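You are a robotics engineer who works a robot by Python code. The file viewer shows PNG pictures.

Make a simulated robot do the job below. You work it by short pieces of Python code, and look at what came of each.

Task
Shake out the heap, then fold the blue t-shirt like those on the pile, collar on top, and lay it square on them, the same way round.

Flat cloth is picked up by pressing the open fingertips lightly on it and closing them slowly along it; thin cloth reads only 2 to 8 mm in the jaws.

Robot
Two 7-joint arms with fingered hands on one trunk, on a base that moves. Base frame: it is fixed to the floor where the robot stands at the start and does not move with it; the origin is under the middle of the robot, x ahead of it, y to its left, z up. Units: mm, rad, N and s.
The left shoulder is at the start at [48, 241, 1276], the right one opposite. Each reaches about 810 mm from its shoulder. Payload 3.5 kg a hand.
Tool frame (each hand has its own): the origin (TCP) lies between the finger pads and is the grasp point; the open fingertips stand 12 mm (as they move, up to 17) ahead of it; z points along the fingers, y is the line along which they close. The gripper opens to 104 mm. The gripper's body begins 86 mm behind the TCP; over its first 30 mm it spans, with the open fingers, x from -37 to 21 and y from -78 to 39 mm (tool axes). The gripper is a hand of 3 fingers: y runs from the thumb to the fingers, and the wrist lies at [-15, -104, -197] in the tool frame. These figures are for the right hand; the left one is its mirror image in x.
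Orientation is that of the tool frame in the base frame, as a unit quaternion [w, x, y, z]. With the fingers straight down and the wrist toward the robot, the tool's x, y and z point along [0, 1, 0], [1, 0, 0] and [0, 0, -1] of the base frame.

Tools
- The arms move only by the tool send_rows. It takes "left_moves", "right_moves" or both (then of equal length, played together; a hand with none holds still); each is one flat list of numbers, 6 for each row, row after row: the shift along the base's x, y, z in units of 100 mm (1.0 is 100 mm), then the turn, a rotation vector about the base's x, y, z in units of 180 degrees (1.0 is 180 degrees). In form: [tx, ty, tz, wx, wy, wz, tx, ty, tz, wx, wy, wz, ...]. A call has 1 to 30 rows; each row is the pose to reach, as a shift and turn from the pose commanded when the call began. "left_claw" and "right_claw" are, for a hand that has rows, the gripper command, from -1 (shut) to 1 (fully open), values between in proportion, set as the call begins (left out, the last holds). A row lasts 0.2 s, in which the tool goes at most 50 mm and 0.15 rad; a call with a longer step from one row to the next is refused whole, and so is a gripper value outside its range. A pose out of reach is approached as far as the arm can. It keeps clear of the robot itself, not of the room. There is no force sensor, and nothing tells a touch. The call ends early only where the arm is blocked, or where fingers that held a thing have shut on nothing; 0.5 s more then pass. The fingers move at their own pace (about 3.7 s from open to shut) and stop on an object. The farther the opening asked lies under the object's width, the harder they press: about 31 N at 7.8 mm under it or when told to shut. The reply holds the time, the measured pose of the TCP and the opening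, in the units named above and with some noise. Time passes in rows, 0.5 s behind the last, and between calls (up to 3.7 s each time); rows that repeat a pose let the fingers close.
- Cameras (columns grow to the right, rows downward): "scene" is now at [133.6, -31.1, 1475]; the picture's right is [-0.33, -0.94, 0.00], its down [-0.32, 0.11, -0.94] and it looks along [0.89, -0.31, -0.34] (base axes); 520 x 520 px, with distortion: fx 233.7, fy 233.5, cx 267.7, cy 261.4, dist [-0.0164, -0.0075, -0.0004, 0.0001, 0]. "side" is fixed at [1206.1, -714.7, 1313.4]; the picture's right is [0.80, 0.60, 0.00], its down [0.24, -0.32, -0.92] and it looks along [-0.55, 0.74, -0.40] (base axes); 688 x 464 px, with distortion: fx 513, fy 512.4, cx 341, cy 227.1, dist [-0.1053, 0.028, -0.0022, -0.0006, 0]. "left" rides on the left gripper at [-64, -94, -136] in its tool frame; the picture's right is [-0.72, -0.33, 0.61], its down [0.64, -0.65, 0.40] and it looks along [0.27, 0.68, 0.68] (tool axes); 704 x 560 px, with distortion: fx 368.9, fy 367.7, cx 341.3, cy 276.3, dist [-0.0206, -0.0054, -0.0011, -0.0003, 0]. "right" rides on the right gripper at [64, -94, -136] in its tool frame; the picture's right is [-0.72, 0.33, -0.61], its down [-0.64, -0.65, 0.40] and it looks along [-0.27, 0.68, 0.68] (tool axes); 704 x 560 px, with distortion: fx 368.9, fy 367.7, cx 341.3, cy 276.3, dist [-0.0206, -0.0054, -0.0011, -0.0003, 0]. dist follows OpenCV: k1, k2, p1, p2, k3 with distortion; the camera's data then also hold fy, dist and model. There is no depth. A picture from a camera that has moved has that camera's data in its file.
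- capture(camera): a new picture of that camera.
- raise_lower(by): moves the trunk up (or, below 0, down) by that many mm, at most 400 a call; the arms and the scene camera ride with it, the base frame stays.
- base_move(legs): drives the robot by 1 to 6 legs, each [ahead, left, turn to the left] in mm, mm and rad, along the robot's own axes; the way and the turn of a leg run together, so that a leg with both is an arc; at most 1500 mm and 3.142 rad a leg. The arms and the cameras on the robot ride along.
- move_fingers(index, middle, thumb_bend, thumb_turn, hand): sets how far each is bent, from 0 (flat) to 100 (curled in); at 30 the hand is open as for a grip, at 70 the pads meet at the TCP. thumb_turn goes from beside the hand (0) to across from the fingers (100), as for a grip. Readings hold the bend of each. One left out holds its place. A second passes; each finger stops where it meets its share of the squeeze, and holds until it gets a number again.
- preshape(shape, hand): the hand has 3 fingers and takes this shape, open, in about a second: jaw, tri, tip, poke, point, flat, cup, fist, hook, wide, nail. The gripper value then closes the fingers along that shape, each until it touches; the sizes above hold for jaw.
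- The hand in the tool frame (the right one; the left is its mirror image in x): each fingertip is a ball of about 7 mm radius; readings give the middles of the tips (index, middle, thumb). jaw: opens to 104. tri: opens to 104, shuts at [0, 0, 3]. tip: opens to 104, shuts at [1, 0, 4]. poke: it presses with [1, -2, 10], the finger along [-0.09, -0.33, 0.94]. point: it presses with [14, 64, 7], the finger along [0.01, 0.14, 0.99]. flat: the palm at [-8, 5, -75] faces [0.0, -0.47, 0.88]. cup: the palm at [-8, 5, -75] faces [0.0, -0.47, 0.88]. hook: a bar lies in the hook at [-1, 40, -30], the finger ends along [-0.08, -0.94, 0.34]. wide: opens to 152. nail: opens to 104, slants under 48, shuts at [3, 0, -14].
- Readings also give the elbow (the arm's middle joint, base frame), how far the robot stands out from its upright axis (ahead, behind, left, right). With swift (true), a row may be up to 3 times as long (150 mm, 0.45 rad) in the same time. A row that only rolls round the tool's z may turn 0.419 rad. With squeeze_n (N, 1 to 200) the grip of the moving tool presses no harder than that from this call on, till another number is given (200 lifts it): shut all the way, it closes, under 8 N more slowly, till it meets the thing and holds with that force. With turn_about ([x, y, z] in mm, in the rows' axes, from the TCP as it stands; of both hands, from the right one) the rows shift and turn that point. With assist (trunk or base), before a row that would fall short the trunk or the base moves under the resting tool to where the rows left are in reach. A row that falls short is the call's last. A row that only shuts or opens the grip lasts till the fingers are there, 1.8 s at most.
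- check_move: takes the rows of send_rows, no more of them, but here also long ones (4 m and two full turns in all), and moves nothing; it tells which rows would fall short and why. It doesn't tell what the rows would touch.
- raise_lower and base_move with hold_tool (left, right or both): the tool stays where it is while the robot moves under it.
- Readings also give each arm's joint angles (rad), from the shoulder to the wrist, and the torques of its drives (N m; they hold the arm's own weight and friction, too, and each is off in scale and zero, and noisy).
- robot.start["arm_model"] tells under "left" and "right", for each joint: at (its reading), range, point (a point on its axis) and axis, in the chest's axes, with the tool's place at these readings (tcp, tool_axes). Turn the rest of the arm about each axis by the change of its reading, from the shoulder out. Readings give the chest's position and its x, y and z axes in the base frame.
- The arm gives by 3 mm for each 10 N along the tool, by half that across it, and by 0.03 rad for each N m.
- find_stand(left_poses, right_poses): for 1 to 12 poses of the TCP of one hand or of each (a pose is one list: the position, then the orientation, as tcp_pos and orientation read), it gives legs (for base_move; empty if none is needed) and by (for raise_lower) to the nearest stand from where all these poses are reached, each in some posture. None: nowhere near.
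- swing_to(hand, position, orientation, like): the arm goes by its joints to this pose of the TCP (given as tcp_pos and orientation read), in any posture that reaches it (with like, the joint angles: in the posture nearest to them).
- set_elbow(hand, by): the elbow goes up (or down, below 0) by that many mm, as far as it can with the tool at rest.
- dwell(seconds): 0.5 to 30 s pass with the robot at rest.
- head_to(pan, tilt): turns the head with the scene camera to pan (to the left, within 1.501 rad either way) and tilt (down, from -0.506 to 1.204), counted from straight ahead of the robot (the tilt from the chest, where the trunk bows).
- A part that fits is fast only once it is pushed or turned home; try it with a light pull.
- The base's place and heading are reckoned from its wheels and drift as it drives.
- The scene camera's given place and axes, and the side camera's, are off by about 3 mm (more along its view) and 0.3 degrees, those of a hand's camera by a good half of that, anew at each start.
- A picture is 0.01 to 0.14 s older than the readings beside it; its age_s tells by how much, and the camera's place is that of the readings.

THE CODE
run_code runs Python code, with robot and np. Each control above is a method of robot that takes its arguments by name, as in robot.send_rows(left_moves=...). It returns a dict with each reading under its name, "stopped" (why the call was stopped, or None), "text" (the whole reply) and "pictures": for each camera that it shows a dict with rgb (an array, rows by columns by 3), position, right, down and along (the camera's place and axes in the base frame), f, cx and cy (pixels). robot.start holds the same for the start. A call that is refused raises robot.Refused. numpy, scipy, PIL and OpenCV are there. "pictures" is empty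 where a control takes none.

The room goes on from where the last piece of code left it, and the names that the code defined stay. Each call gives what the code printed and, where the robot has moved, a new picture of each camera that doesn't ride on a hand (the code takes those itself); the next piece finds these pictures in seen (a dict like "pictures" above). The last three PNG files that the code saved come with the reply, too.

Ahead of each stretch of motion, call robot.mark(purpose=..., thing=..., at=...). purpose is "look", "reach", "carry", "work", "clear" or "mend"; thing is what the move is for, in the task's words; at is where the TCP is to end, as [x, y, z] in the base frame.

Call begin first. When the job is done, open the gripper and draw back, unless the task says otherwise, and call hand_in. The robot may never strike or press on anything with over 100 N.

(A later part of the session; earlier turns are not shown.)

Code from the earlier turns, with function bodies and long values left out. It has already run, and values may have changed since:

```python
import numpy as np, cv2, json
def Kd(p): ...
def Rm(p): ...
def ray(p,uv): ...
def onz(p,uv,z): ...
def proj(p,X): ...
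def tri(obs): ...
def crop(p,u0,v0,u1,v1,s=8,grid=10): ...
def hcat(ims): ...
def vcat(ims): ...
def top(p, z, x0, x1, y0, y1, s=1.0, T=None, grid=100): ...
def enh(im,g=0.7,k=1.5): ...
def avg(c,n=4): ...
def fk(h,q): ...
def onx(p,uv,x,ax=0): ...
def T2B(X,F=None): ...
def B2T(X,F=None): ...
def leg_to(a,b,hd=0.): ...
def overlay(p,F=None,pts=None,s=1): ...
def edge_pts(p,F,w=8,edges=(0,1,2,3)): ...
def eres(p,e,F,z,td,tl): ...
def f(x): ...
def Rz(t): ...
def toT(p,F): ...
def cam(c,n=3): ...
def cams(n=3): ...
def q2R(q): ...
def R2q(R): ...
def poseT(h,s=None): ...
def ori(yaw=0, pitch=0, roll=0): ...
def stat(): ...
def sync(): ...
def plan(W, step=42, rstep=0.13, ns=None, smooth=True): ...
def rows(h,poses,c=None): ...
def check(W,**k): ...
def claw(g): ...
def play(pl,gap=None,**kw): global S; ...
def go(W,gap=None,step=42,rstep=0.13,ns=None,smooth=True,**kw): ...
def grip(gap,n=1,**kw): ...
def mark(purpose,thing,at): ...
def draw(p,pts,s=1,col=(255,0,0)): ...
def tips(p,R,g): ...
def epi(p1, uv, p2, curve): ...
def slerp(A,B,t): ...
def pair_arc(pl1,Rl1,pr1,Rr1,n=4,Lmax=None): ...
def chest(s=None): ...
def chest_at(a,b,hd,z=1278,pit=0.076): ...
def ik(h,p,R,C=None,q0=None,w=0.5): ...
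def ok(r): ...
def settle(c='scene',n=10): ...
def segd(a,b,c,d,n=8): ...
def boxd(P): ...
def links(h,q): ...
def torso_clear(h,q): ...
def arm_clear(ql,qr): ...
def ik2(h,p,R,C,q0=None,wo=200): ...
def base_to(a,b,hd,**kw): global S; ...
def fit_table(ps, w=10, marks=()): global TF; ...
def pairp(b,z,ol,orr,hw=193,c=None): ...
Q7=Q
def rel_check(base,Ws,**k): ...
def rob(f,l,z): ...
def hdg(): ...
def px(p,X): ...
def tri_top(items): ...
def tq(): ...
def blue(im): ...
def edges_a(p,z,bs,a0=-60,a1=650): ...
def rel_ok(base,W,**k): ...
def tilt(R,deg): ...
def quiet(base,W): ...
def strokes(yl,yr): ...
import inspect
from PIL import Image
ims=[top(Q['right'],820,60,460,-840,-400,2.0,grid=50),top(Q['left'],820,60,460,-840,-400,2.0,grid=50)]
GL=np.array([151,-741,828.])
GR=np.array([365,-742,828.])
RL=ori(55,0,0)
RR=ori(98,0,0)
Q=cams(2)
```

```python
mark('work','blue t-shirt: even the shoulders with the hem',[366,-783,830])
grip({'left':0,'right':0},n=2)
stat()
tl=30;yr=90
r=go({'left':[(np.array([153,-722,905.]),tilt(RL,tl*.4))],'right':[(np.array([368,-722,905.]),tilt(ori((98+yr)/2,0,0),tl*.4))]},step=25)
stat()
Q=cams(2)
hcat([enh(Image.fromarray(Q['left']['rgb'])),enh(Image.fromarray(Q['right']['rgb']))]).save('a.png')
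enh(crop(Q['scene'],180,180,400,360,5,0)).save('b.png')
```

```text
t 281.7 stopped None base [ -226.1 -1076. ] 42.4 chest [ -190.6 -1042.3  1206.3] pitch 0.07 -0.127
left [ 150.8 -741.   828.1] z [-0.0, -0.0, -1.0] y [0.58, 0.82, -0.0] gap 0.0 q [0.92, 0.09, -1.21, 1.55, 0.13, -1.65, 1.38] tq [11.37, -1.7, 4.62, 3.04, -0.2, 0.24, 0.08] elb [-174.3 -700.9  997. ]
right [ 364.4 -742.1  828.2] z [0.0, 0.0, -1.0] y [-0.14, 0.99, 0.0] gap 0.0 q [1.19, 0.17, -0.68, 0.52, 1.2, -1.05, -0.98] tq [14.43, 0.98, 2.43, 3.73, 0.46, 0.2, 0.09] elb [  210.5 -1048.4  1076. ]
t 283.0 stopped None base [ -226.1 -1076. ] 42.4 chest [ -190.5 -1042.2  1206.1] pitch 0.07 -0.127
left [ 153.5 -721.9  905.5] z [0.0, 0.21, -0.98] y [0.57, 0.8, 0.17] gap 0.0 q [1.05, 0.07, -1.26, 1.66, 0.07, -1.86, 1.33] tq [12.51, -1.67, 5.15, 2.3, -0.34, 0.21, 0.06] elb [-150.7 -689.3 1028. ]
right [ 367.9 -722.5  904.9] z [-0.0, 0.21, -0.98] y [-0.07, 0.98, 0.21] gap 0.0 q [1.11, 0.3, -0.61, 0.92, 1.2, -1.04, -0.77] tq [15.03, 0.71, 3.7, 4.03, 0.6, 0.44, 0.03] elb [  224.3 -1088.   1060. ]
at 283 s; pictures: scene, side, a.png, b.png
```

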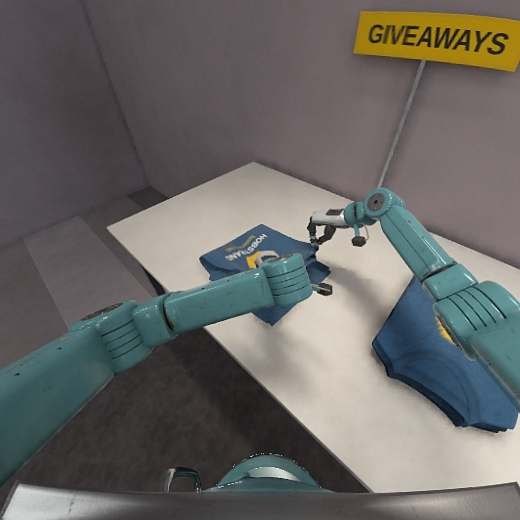

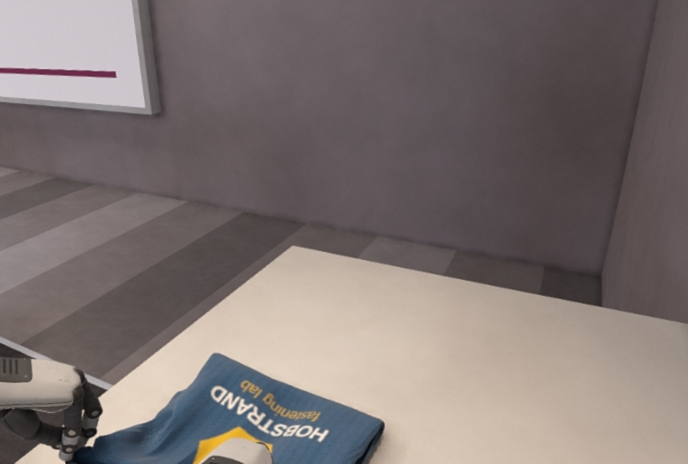

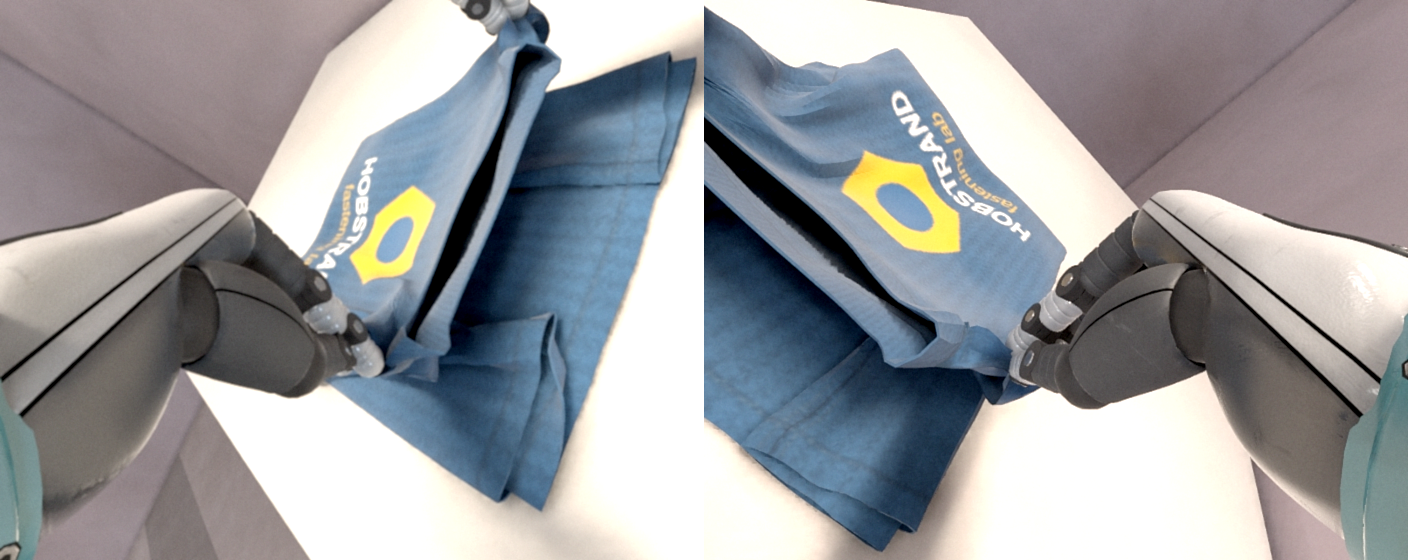

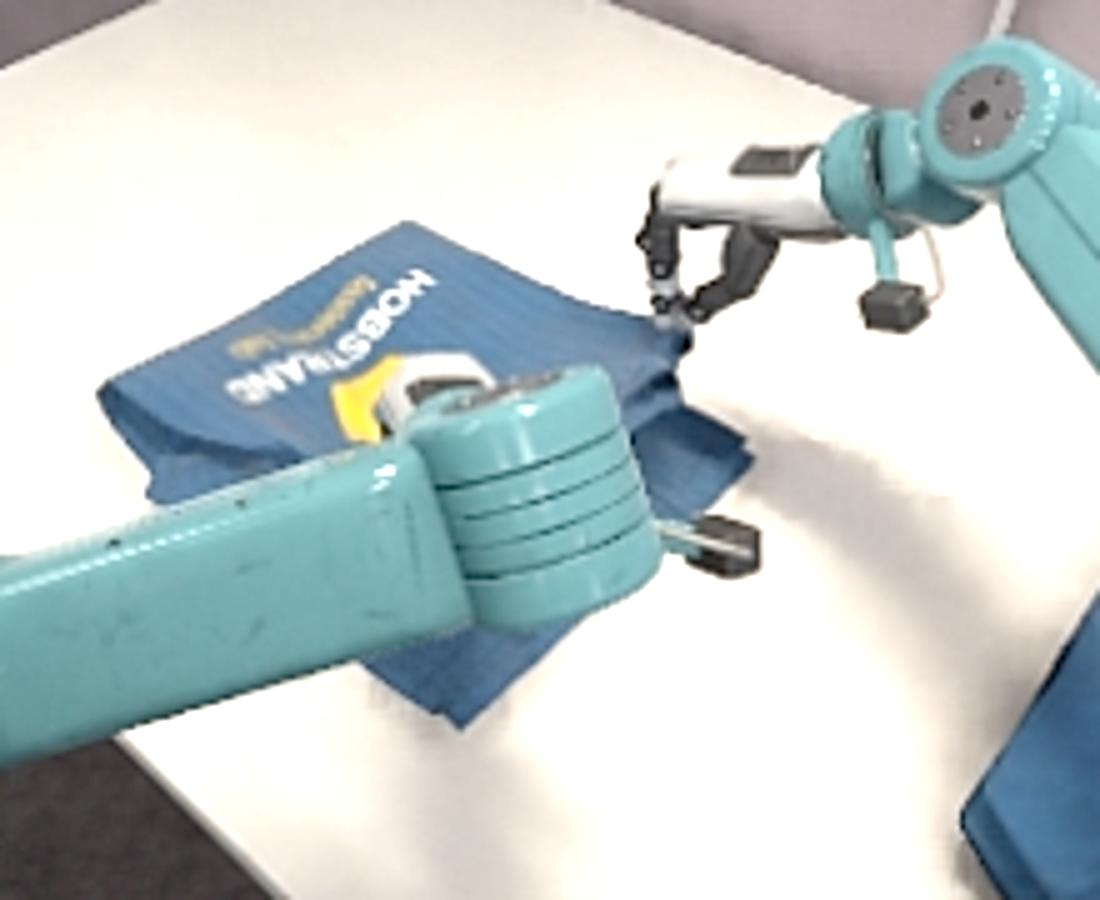

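```python
Qb=Q
r=go({'left':[(np.array([160,-672,1005.]),tilt(RL,tl*.8)),(np.array([168,-614,1078.]),tilt(RL,tl))],
      'right':[(np.array([376,-672,1005.]),tilt(ori(yr,0,0),tl*.8)),(np.array([384,-614,1078.]),tilt(ori(yr,0,0),tl))]},step=30)
stat()
Q=cams(2)
hcat([enh(Image.fromarray(Q['left']['rgb'])),enh(Image.fromarray(Q['right']['rgb']))]).save('a.png')
enh(crop(Q['scene'],160,120,380,360,5,0)).save('b.png')
```

```text
t 285.4 stopped None base [ -226.2 -1076. ] 42.4 chest [ -190.5 -1042.2  1205.8] pitch 0.071 -0.127
left [ 168.3 -613.6 1078. ] z [0.0, 0.5, -0.87] y [0.57, 0.71, 0.41] gap 0.0 q [1.39, 0.14, -1.18, 1.63, 0.08, -1.93, 1.02] tq [14.85, 0.25, 5.68, 1.27, -0.47, 0.24, 0.09] elb [-132.7 -642.3 1122.9]
right [ 383.4 -614.3 1077.8] z [-0.0, 0.5, -0.87] y [-0.0, 0.87, 0.5] gap 0.0 q [1.49, 0.06, -0.45, 0.46, 1.3, -0.91, -0.92] tq [16.27, 0.67, 1.65, 5.01, 0.58, 0.59, 0.17] elb [  212.3 -1008.7  1166. ]
at 286 s; pictures: scene, side, a.png, b.png
```

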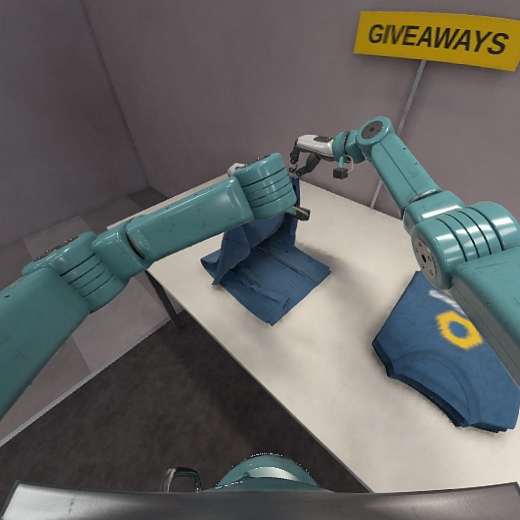

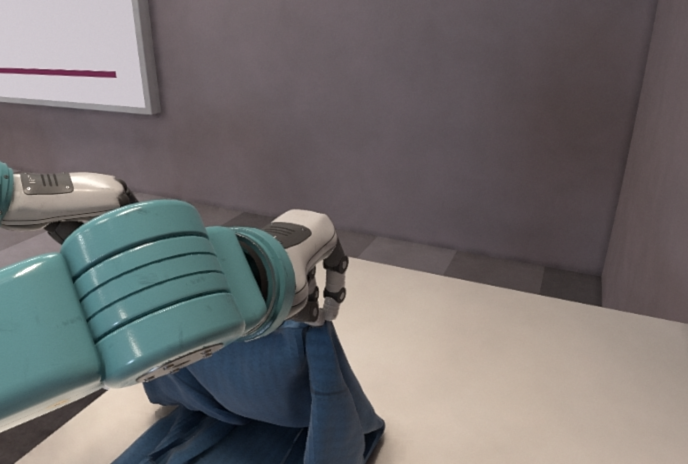

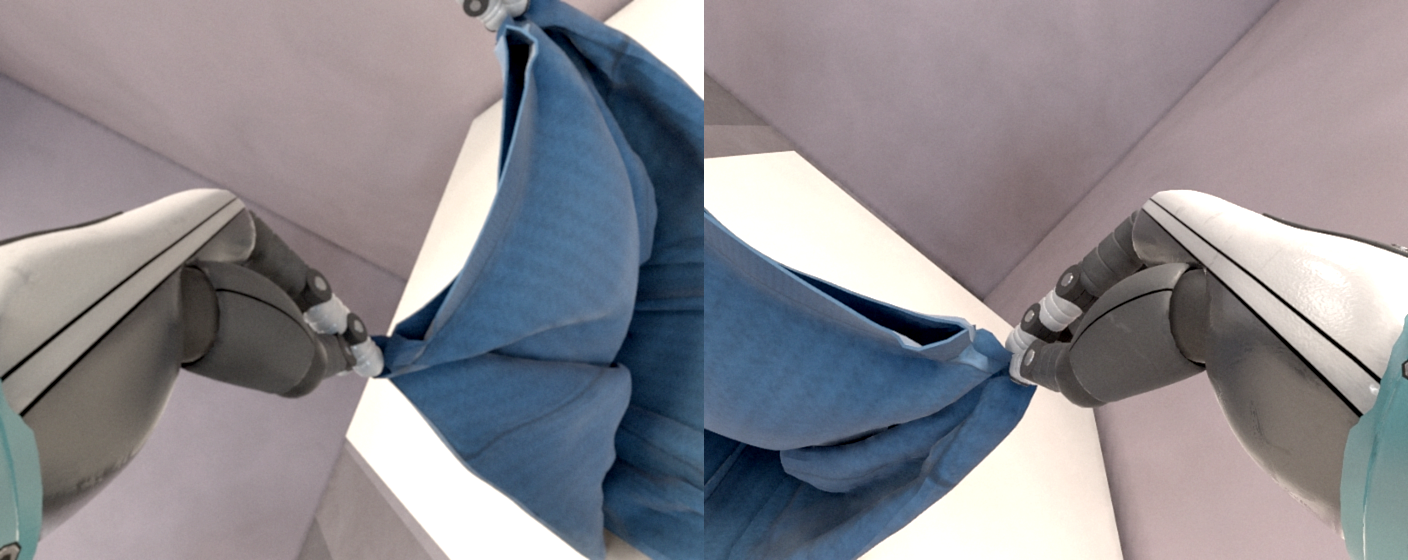

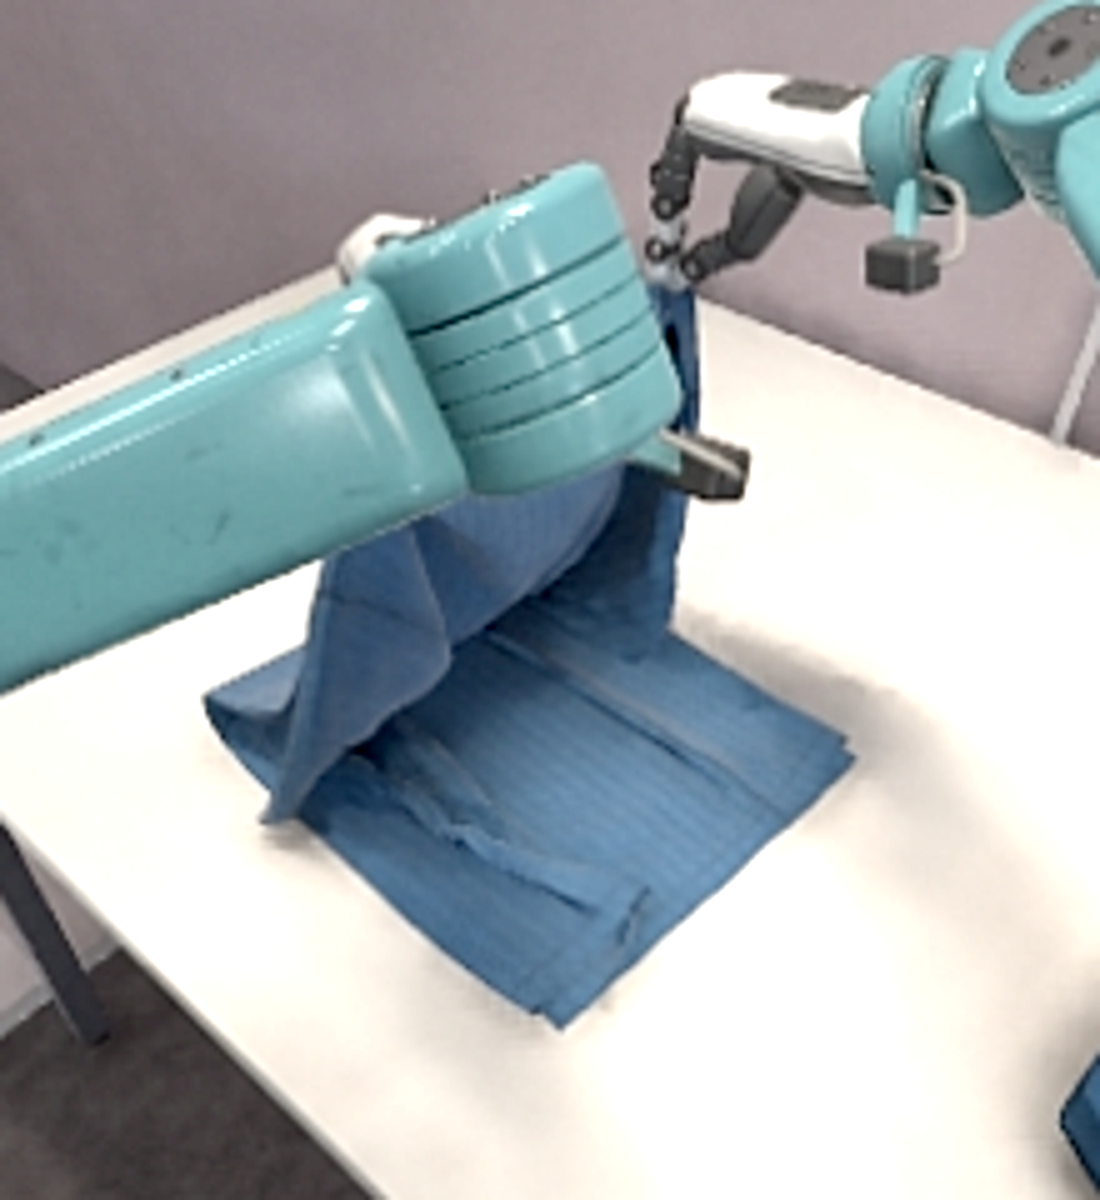

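```python
Qa=Q
ims=[top(Q['scene'],805,60,460,-840,-400,2.0,grid=50),top(Qb['scene'],805,60,460,-840,-400,2.0,grid=50)]
hcat([enh(i) for i in ims]).save('a.png')
hcat([enh(crop(Q['scene'],190,220,270,320,9,10)),enh(crop(Q['side'],100,340,260,464,7,10))]).save('b.png')
enh(crop(Q['left'],400,280,704,560,3,20)).save('c.png')
```

```text
at 286 s; pictures: a.png, b.png, c.png
```

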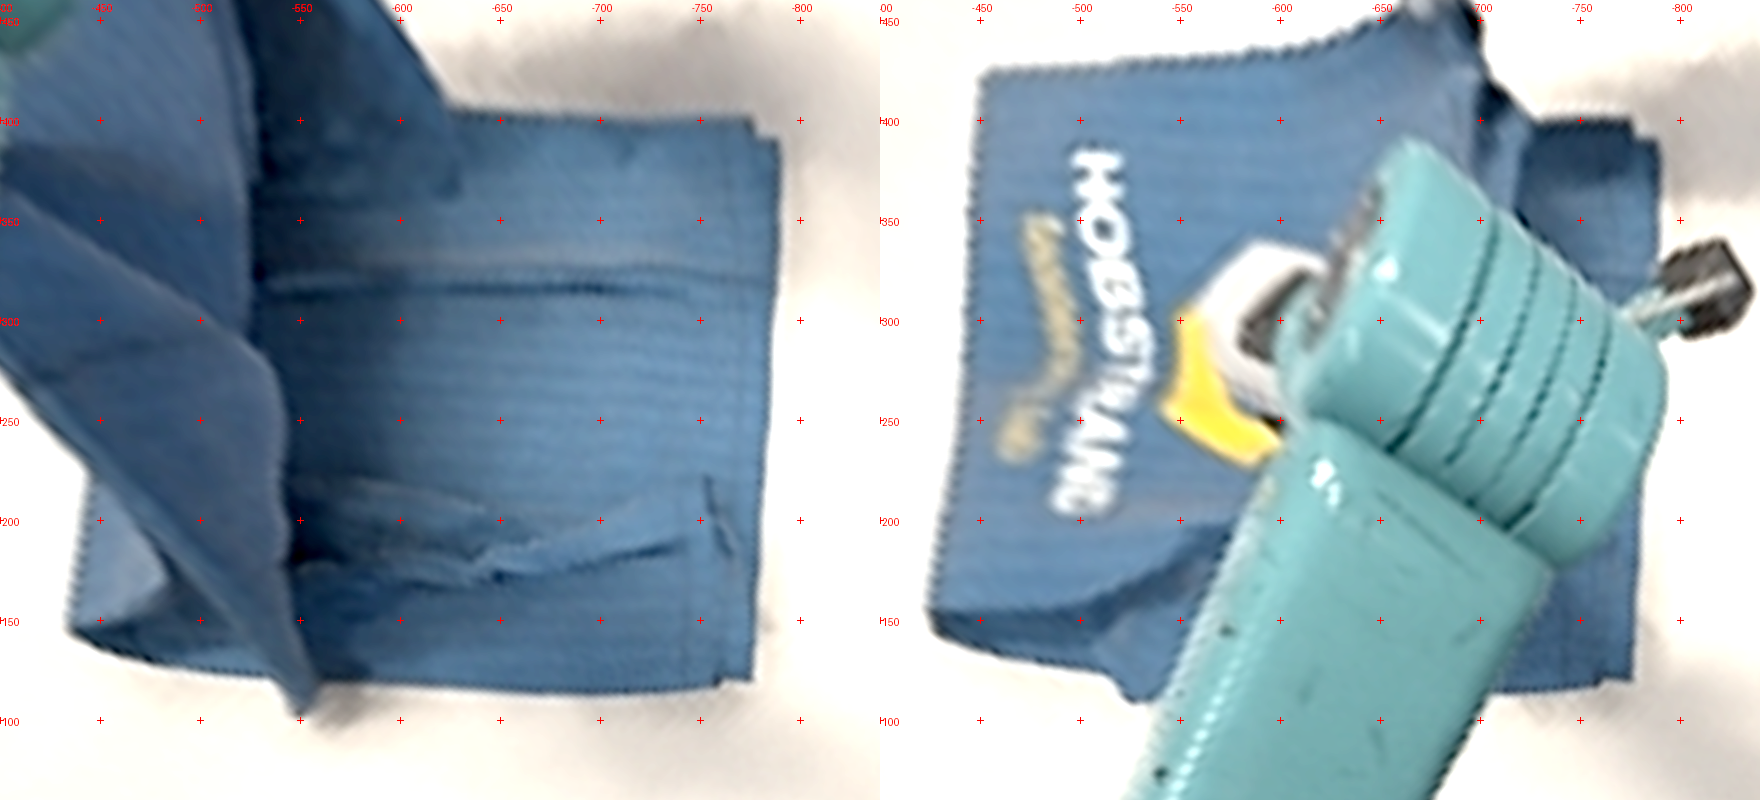

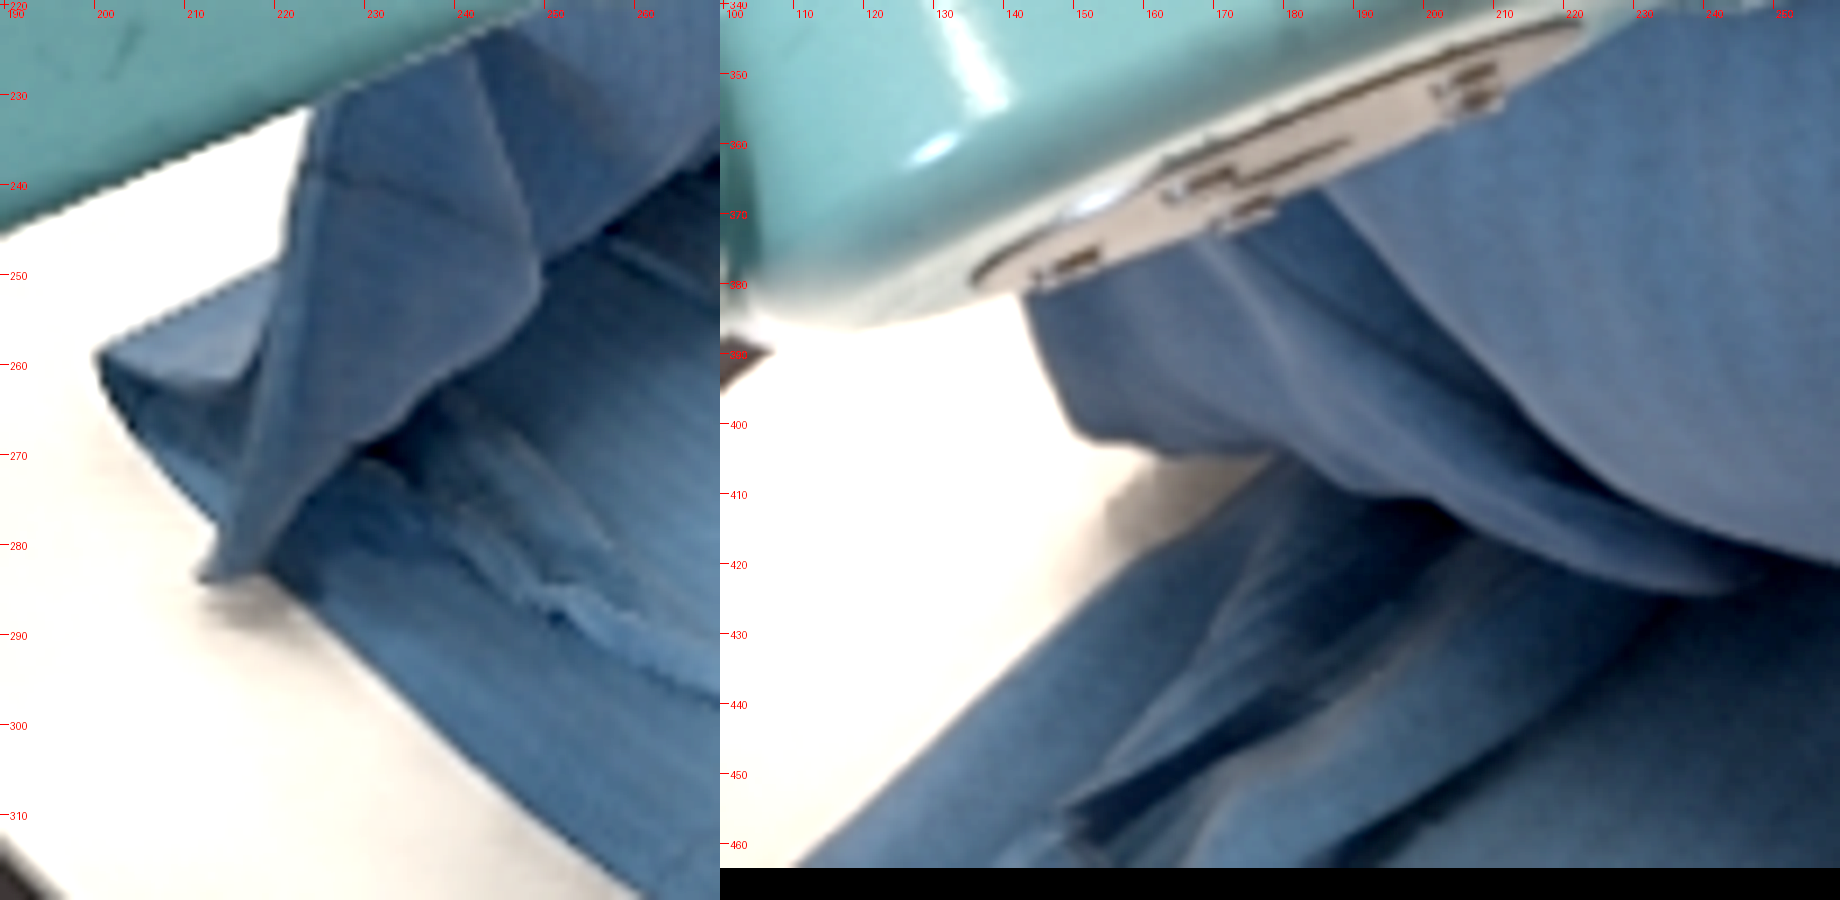

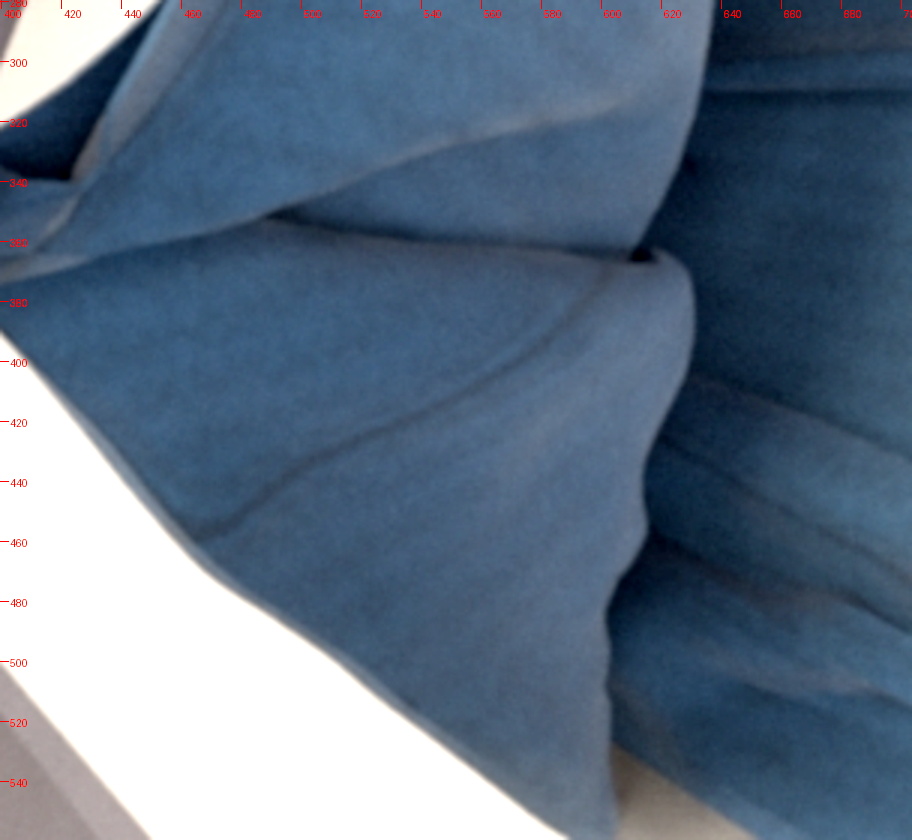

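```python
print(tri([(Q['scene'],(211.5,284)),(Q['side'],(151,402))]))
print(tri([(Q['scene'],(218,283.5)),(Q['side'],(170,404.5))]))
print(tri([(Q['scene'],(249.5,251)),(Q['side'],(240,424))]))
print(tri([(Q['scene'],(249.5,251)),(Q['left'],(630,385))]))
for z in (800,815,830): print(z,onz(Q['scene'],(200.3,258.5),z),onz(Qb['scene'],(199.5,257.5),z))
hcat([enh(crop(Q['side'],300,380,420,464,7,10)),enh(crop(Qb['side'],300,380,420,464,7,10))]).save('b.png')
```

```text
(array([  97.1, -559. ,  815.6]), [2.162312202947833, 2.1623122029477484])
(array([ 118.5, -552.6,  803.9]), [6.390585419545795, 6.390585419545904])
(array([ 252.8, -563.9,  845.4]), [1.279730541408519, 1.2797305414085351])
(array([ 216.6, -605.7,  896.4]), [2.343771374864776, 2.3437713748645868])
800 [ 147.6 -428.5  800. ] [ 148.6 -422.3  800. ]
815 [ 140.6 -443.1  815. ] [ 141.6 -437.   815. ]
830 [ 133.6 -457.6  830. ] [ 134.6 -451.7  830. ]
at 286 s; pictures: b.png
```

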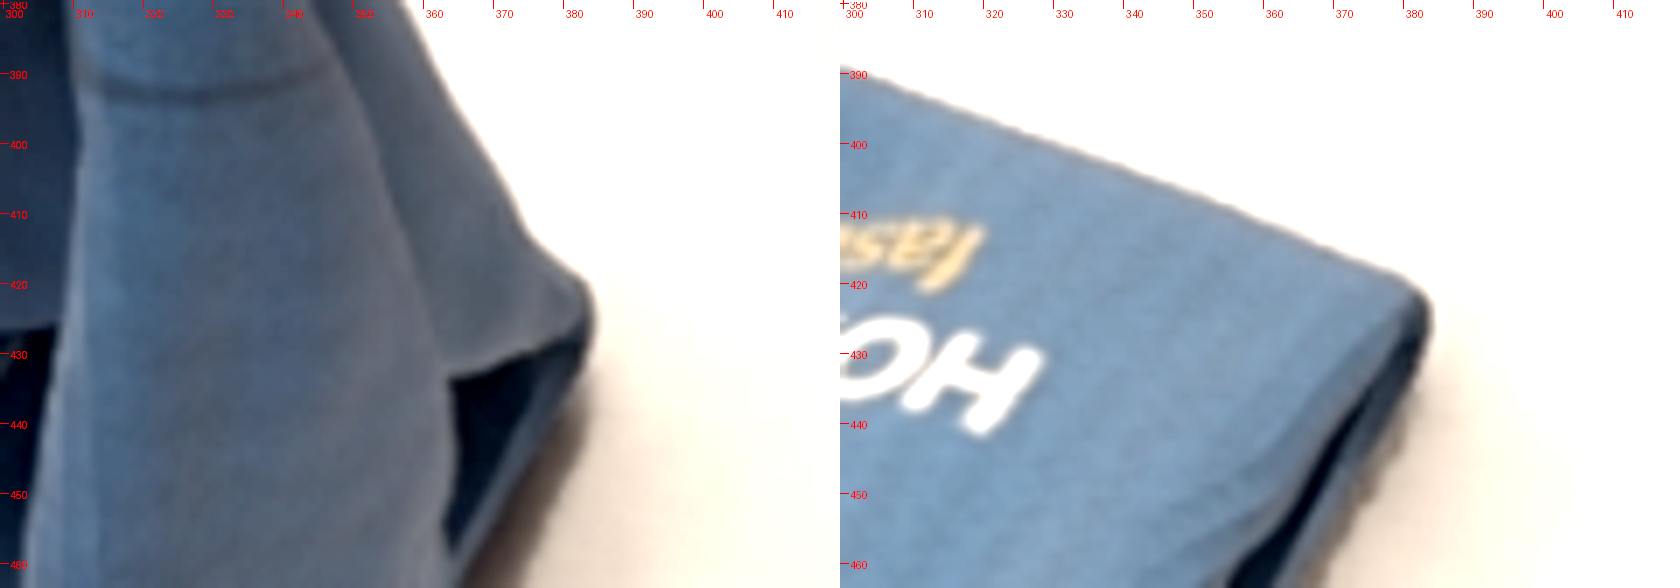

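```python
def ona(p,uv,a):
    X1=np.array(onz(p,uv,800.)); C=np.array(p['position']); d=X1-C
    return C+d*(a-C[0])/d[0]
for uv in [(384,425),(382,420),(374,413),(369,400),(360,380),(348,360),(335,335)]:
    print(uv,ona(Q['side'],uv,400).round(0),ona(Q['side'],uv,385).round(0))
for da,z,b,tl2 in [(25,1105,-622,40),(25,1105,-622,35),(15,1105,-622,35),(30,1110,-625,45)]:
    W={'left':[(np.array([168+da+5,b,z]),tilt(RL,tl2))],'right':[(np.array([384+da,b,z]),tilt(ori(88,0,0),tl2))]}
    r=check(W)
```

```text
(384, 425) [ 400. -448.  799.] [ 385. -402.  752.]
(382, 420) [ 400. -457.  817.] [ 385. -413.  771.]
(374, 413) [ 400. -490.  857.] [ 385. -448.  815.]
(369, 400) [ 400. -509.  894.] [ 385. -469.  855.]
(360, 380) [ 400. -538.  946.] [ 385. -501.  913.]
(348, 360) [ 400. -571.  996.] [ 385. -536.  967.]
(335, 335) [ 400. -600. 1045.] [ 385. -568. 1020.]
2 rows: every row is in reach
left fingertips at the last pose, as now bent (base frame): [[761.0, -463.0, 1099.0], [751.0, -444.0, 1107.0], [758.0, -450.0, 1107.0]]
right fingertips at the last pose, as now bent (base frame): [[959.0, -401.0, 1102.0], [975.0, -396.0, 1102.0], [968.0, -404.0, 1097.0]]
1 rows: every row is in reach
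left fingertips at the last pose, as now bent (base frame): [[761.0, -463.0, 1100.0], [751.0, -444.0, 1106.0], [758.0, -450.0, 1107.0]]
right fingertips at the last pose, as now bent (base frame): [[959.0, -401.0, 1102.0], [976.0, -397.0, 1102.0], [968.0, -405.0, 1098.0]]
1 rows: every row is in reach
left fingertips at the last pose, as now bent (base frame): [[752.0, -466.0, 1100.0], [742.0, -447.0, 1106.0], [748.0, -452.0, 1107.0]]
right fingertips at the last pose, as now bent (base frame): [[949.0, -404.0, 1102.0], [966.0, -399.0, 1102.0], [958.0, -407.0, 1098.0]]
3 rows: every row is in reach
left fingertips at the last pose, as now bent (base frame): [[767.0, -464.0, 1103.0], [757.0, -446.0, 1113.0], [764.0, -452.0, 1113.0]]
right fingertips at the last pose, as now bent (base frame): [[965.0, -402.0, 1107.0], [981.0, -398.0, 1107.0], [973.0, -405.0, 1102.0]]
at 286 s; pictures: scene, side
```

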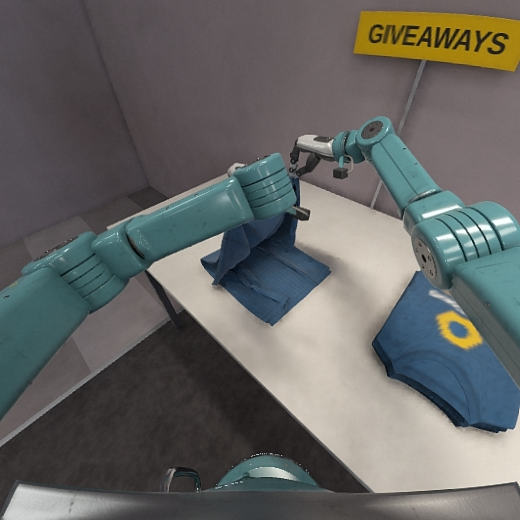

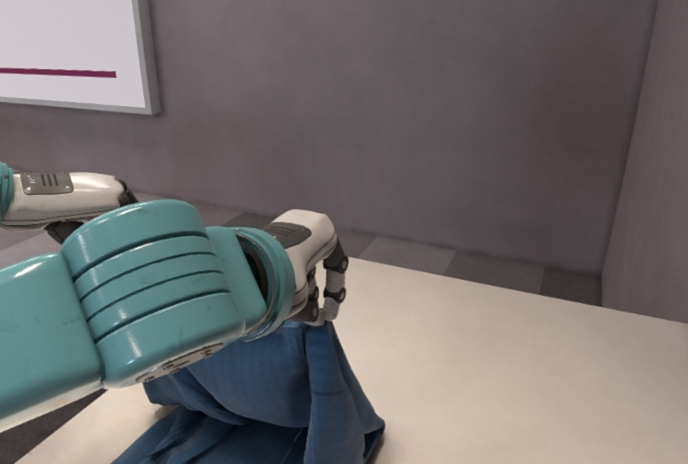

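```python
r=go({'left':[(np.array([198,-622,1105.]),tilt(RL,35))],'right':[(np.array([409,-622,1105.]),tilt(ori(88,0,0),35))]},step=15)
stat()
Q=cams(2)
ims=[top(Q['scene'],805,60,460,-840,-400,2.0,grid=50),top(Qa['scene'],805,60,460,-840,-400,2.0,grid=50)]
hcat([enh(i) for i in ims]).save('a.png')
hcat([enh(crop(Q['scene'],190,220,270,320,9,10)),enh(crop(Q['side'],100,340,420,464,3.5,20))]).save('b.png')
```

```text
t 287.3 stopped None base [ -226.2 -1076. ] 42.4 chest [ -190.6 -1042.1  1206.6] pitch 0.07 -0.127
left [ 198.3 -621.2 1104.3] z [-0.0, 0.57, -0.82] y [0.57, 0.67, 0.47] gap 0.0 q [1.48, 0.04, -1.24, 1.48, 0.05, -1.91, 1.01] tq [14.43, 0.92, 6.11, 1.4, -0.62, 0.28, 0.14] elb [-107.  -663.2 1148. ]
right [ 408.4 -622.  1104.7] z [-0.0, 0.57, -0.82] y [0.03, 0.82, 0.57] gap 0.0 q [1.55, 0.07, -0.37, 0.35, 1.37, -0.89, -1.03] tq [16.48, 0.64, 1.84, 5.23, 0.69, 0.44, 0.13] elb [  216.6 -1011.8  1186. ]
Traceback (most recent call last):
  File "code94", line 6, in <module>
    hcat([enh(crop(Q['scene'],190,220,270,320,9,10)),enh(crop(Q['side'],100,340,420,464,3.5,20))]).save('b.png')
                                                         ~~~~^^^^^^^^^^^^^^^^^^^^^^^^^^^^^^^^^^
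  File "code3", line 4, in crop
    im=Image.fromarray(p['rgb']).crop((u0,v0,u1,v1)).resize(((u1-u0)*s,(v1-v0)*s),Image.BICUBIC)
TypeError: 'float' object cannot be interpreted as an integer
at 288 s; pictures: scene, side, a.png
```

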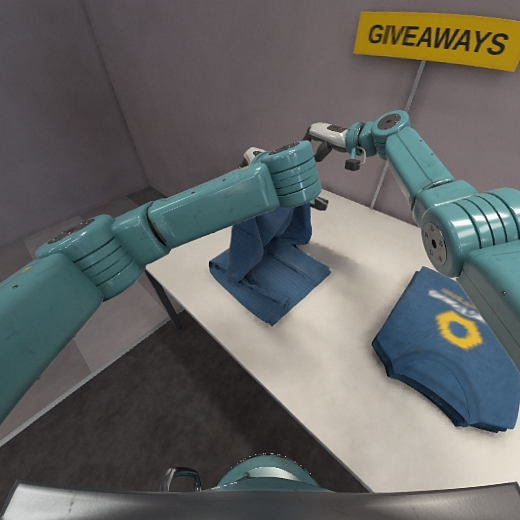

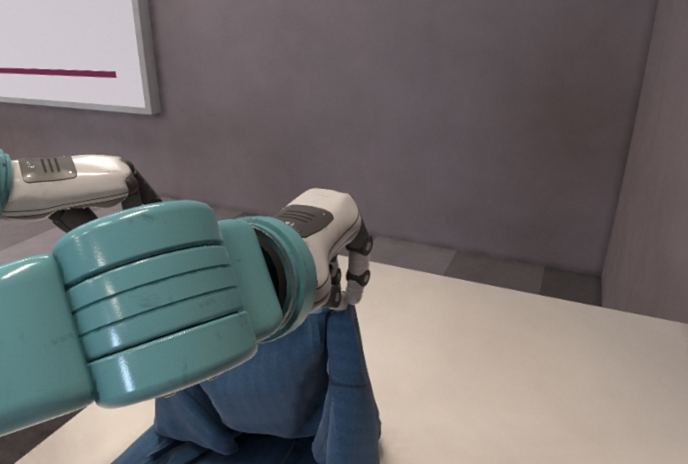

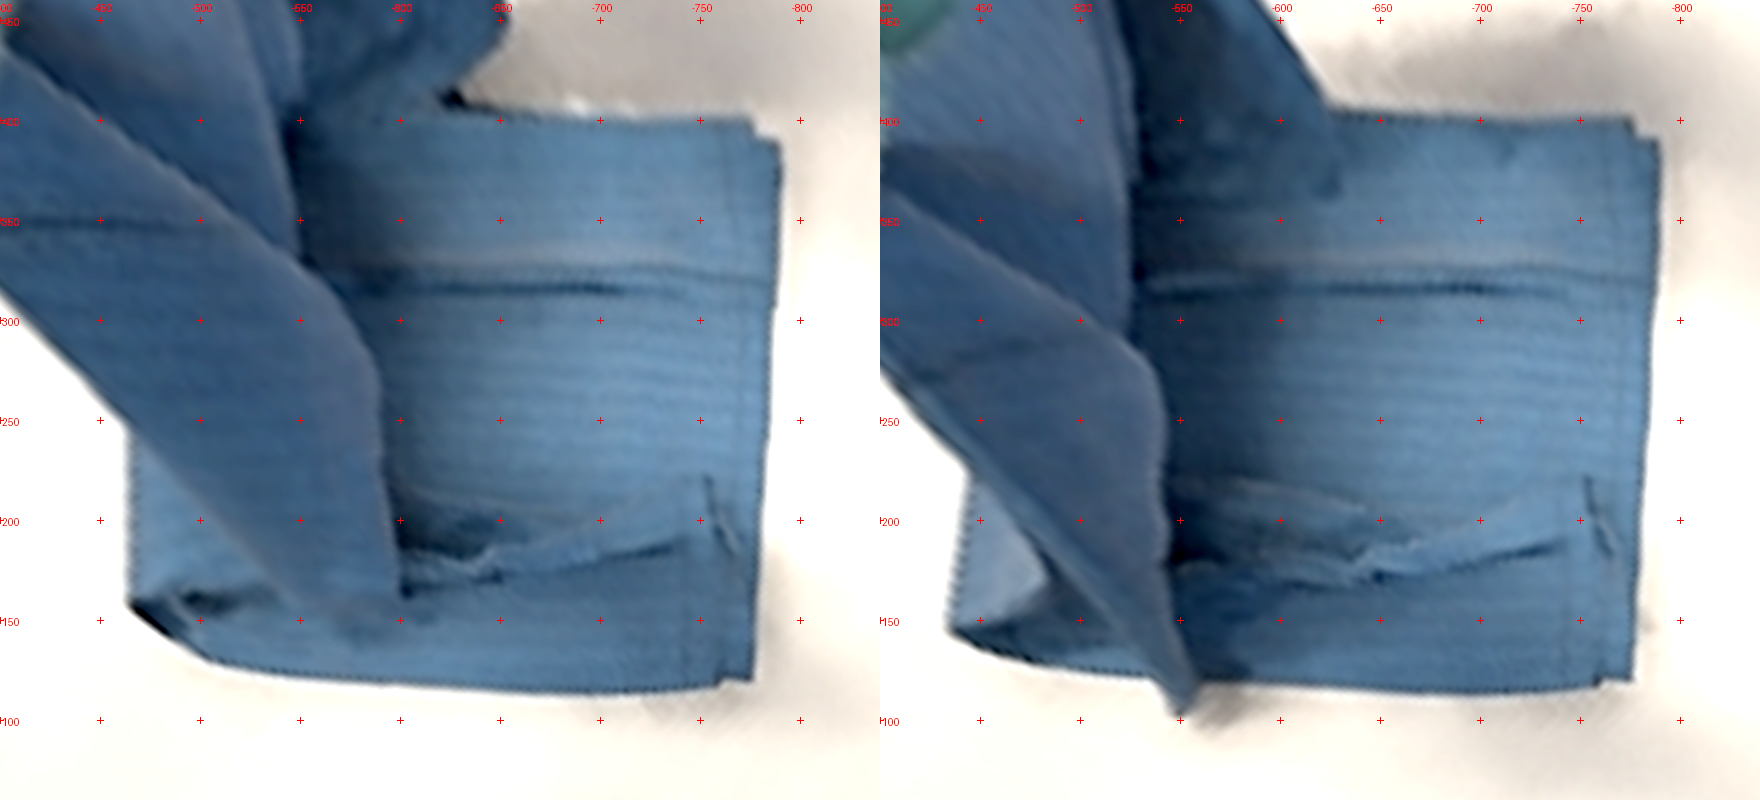

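```python
hcat([enh(crop(Q['scene'],200,200,340,320,7,10),0.6,1.8),enh(crop(Q['side'],130,330,400,464,3,20),0.6,1.8)]).save('b.png')
hcat([enh(Image.fromarray(Q['left']['rgb'])),enh(Image.fromarray(Q['right']['rgb']))]).save('a.png')
```

```text
at 288 s; pictures: b.png, a.png
```

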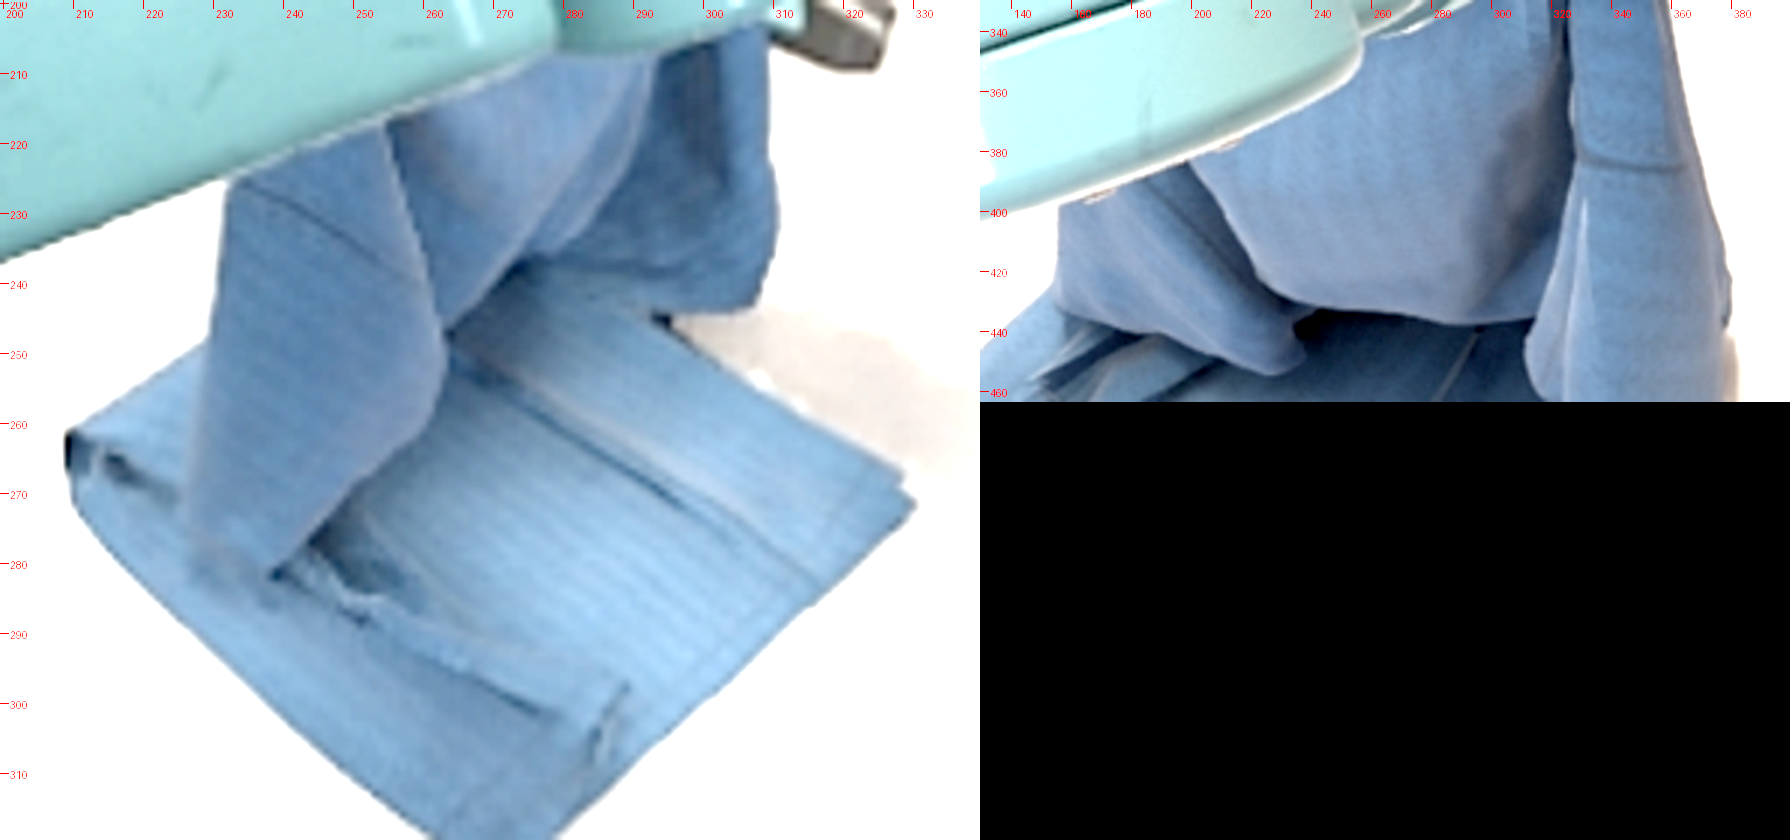

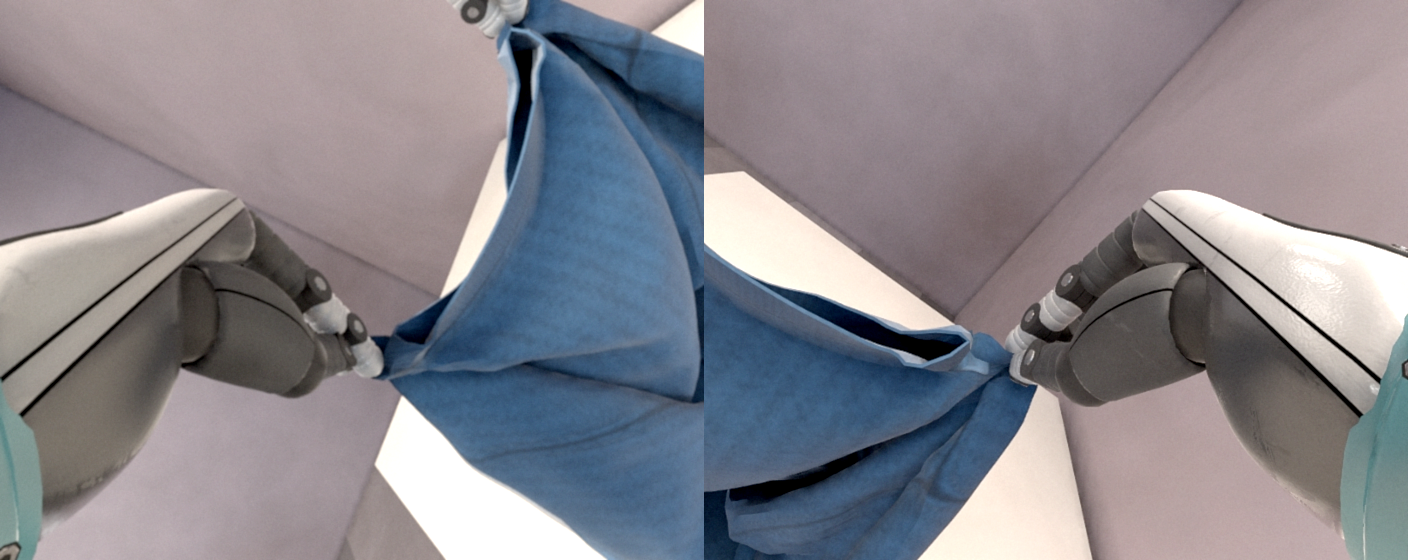

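```python
mark('work','blue t-shirt: even the shoulders with the hem',[359,-786,834])
WL=[(np.array([194,-650,1084.]),tilt(RL,34)),(np.array([190,-675,1057.]),tilt(RL,32)),(np.array([176,-726,997.]),tilt(RL,26)),(np.array([157,-761,928.]),tilt(RL,16)),(np.array([144,-776,867.]),tilt(RL,6)),(np.array([141,-778,834.]),RL)]
WR=[(np.array([387,-650,1086.]),tilt(ori(88,0,0),34)),(np.array([379,-677,1058.]),tilt(ori(88,0,0),32)),(np.array([370,-729,998.]),tilt(ori(90,0,0),26)),(np.array([366,-766,929.]),tilt(ori(93,0,0),16)),(np.array([361,-783,867.]),tilt(ori(96,0,0),6)),(np.array([359,-786,834.]),RR)]
W={'left':WL,'right':WR}
r=check(W)
if ok(r):
    r=go(W,step=25); stat()
    Q=cams(2)
    hcat([enh(Image.fromarray(Q['left']['rgb'])),enh(Image.fromarray(Q['right']['rgb']))]).save('a.png')
    hcat([enh(top(Q['scene'],825,60,460,-840,-400,2.0,grid=50)),enh(top(Q['side'],825,60,460,-840,-400,2.0,grid=50))]).save('b.png')
```

```text
9 rows: every row is in reach
left fingertips at the last pose, as now bent (base frame): [[745.0, -630.0, 836.0], [735.0, -611.0, 829.0], [741.0, -614.0, 834.0]]
right fingertips at the last pose, as now bent (base frame): [[952.0, -575.0, 831.0], [967.0, -568.0, 831.0], [962.0, -579.0, 831.0]]
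t 292.6 stopped None base [ -226.1 -1076. ] 42.4 chest [ -190.5 -1042.1  1205.9] pitch 0.07 -0.127
left [ 141.8 -777.5  833.4] z [0.0, -0.0, -1.0] y [0.57, 0.82, 0.0] gap 0.0 q [1.13, 0.1, -1.52, 1.62, 0.36, -1.68, 1.69] tq [11.86, -0.7, 5.6, 2.25, -0.31, 0.03, 0.11] elb [-148.1 -678.7 1041. ]
right [ 358.9 -786.   834.3] z [0.0, -0.0, -1.0] y [-0.14, 0.99, -0.0] gap 0.0 q [1.03, 0.37, -0.7, 0.95, 1.18, -1.12, -0.79] tq [13.25, 2.46, 3.64, 3.89, 0.37, 0.37, 0.11] elb [  224.7 -1114.9  1042. ]
at 293 s; pictures: scene, side, a.png, b.png
```

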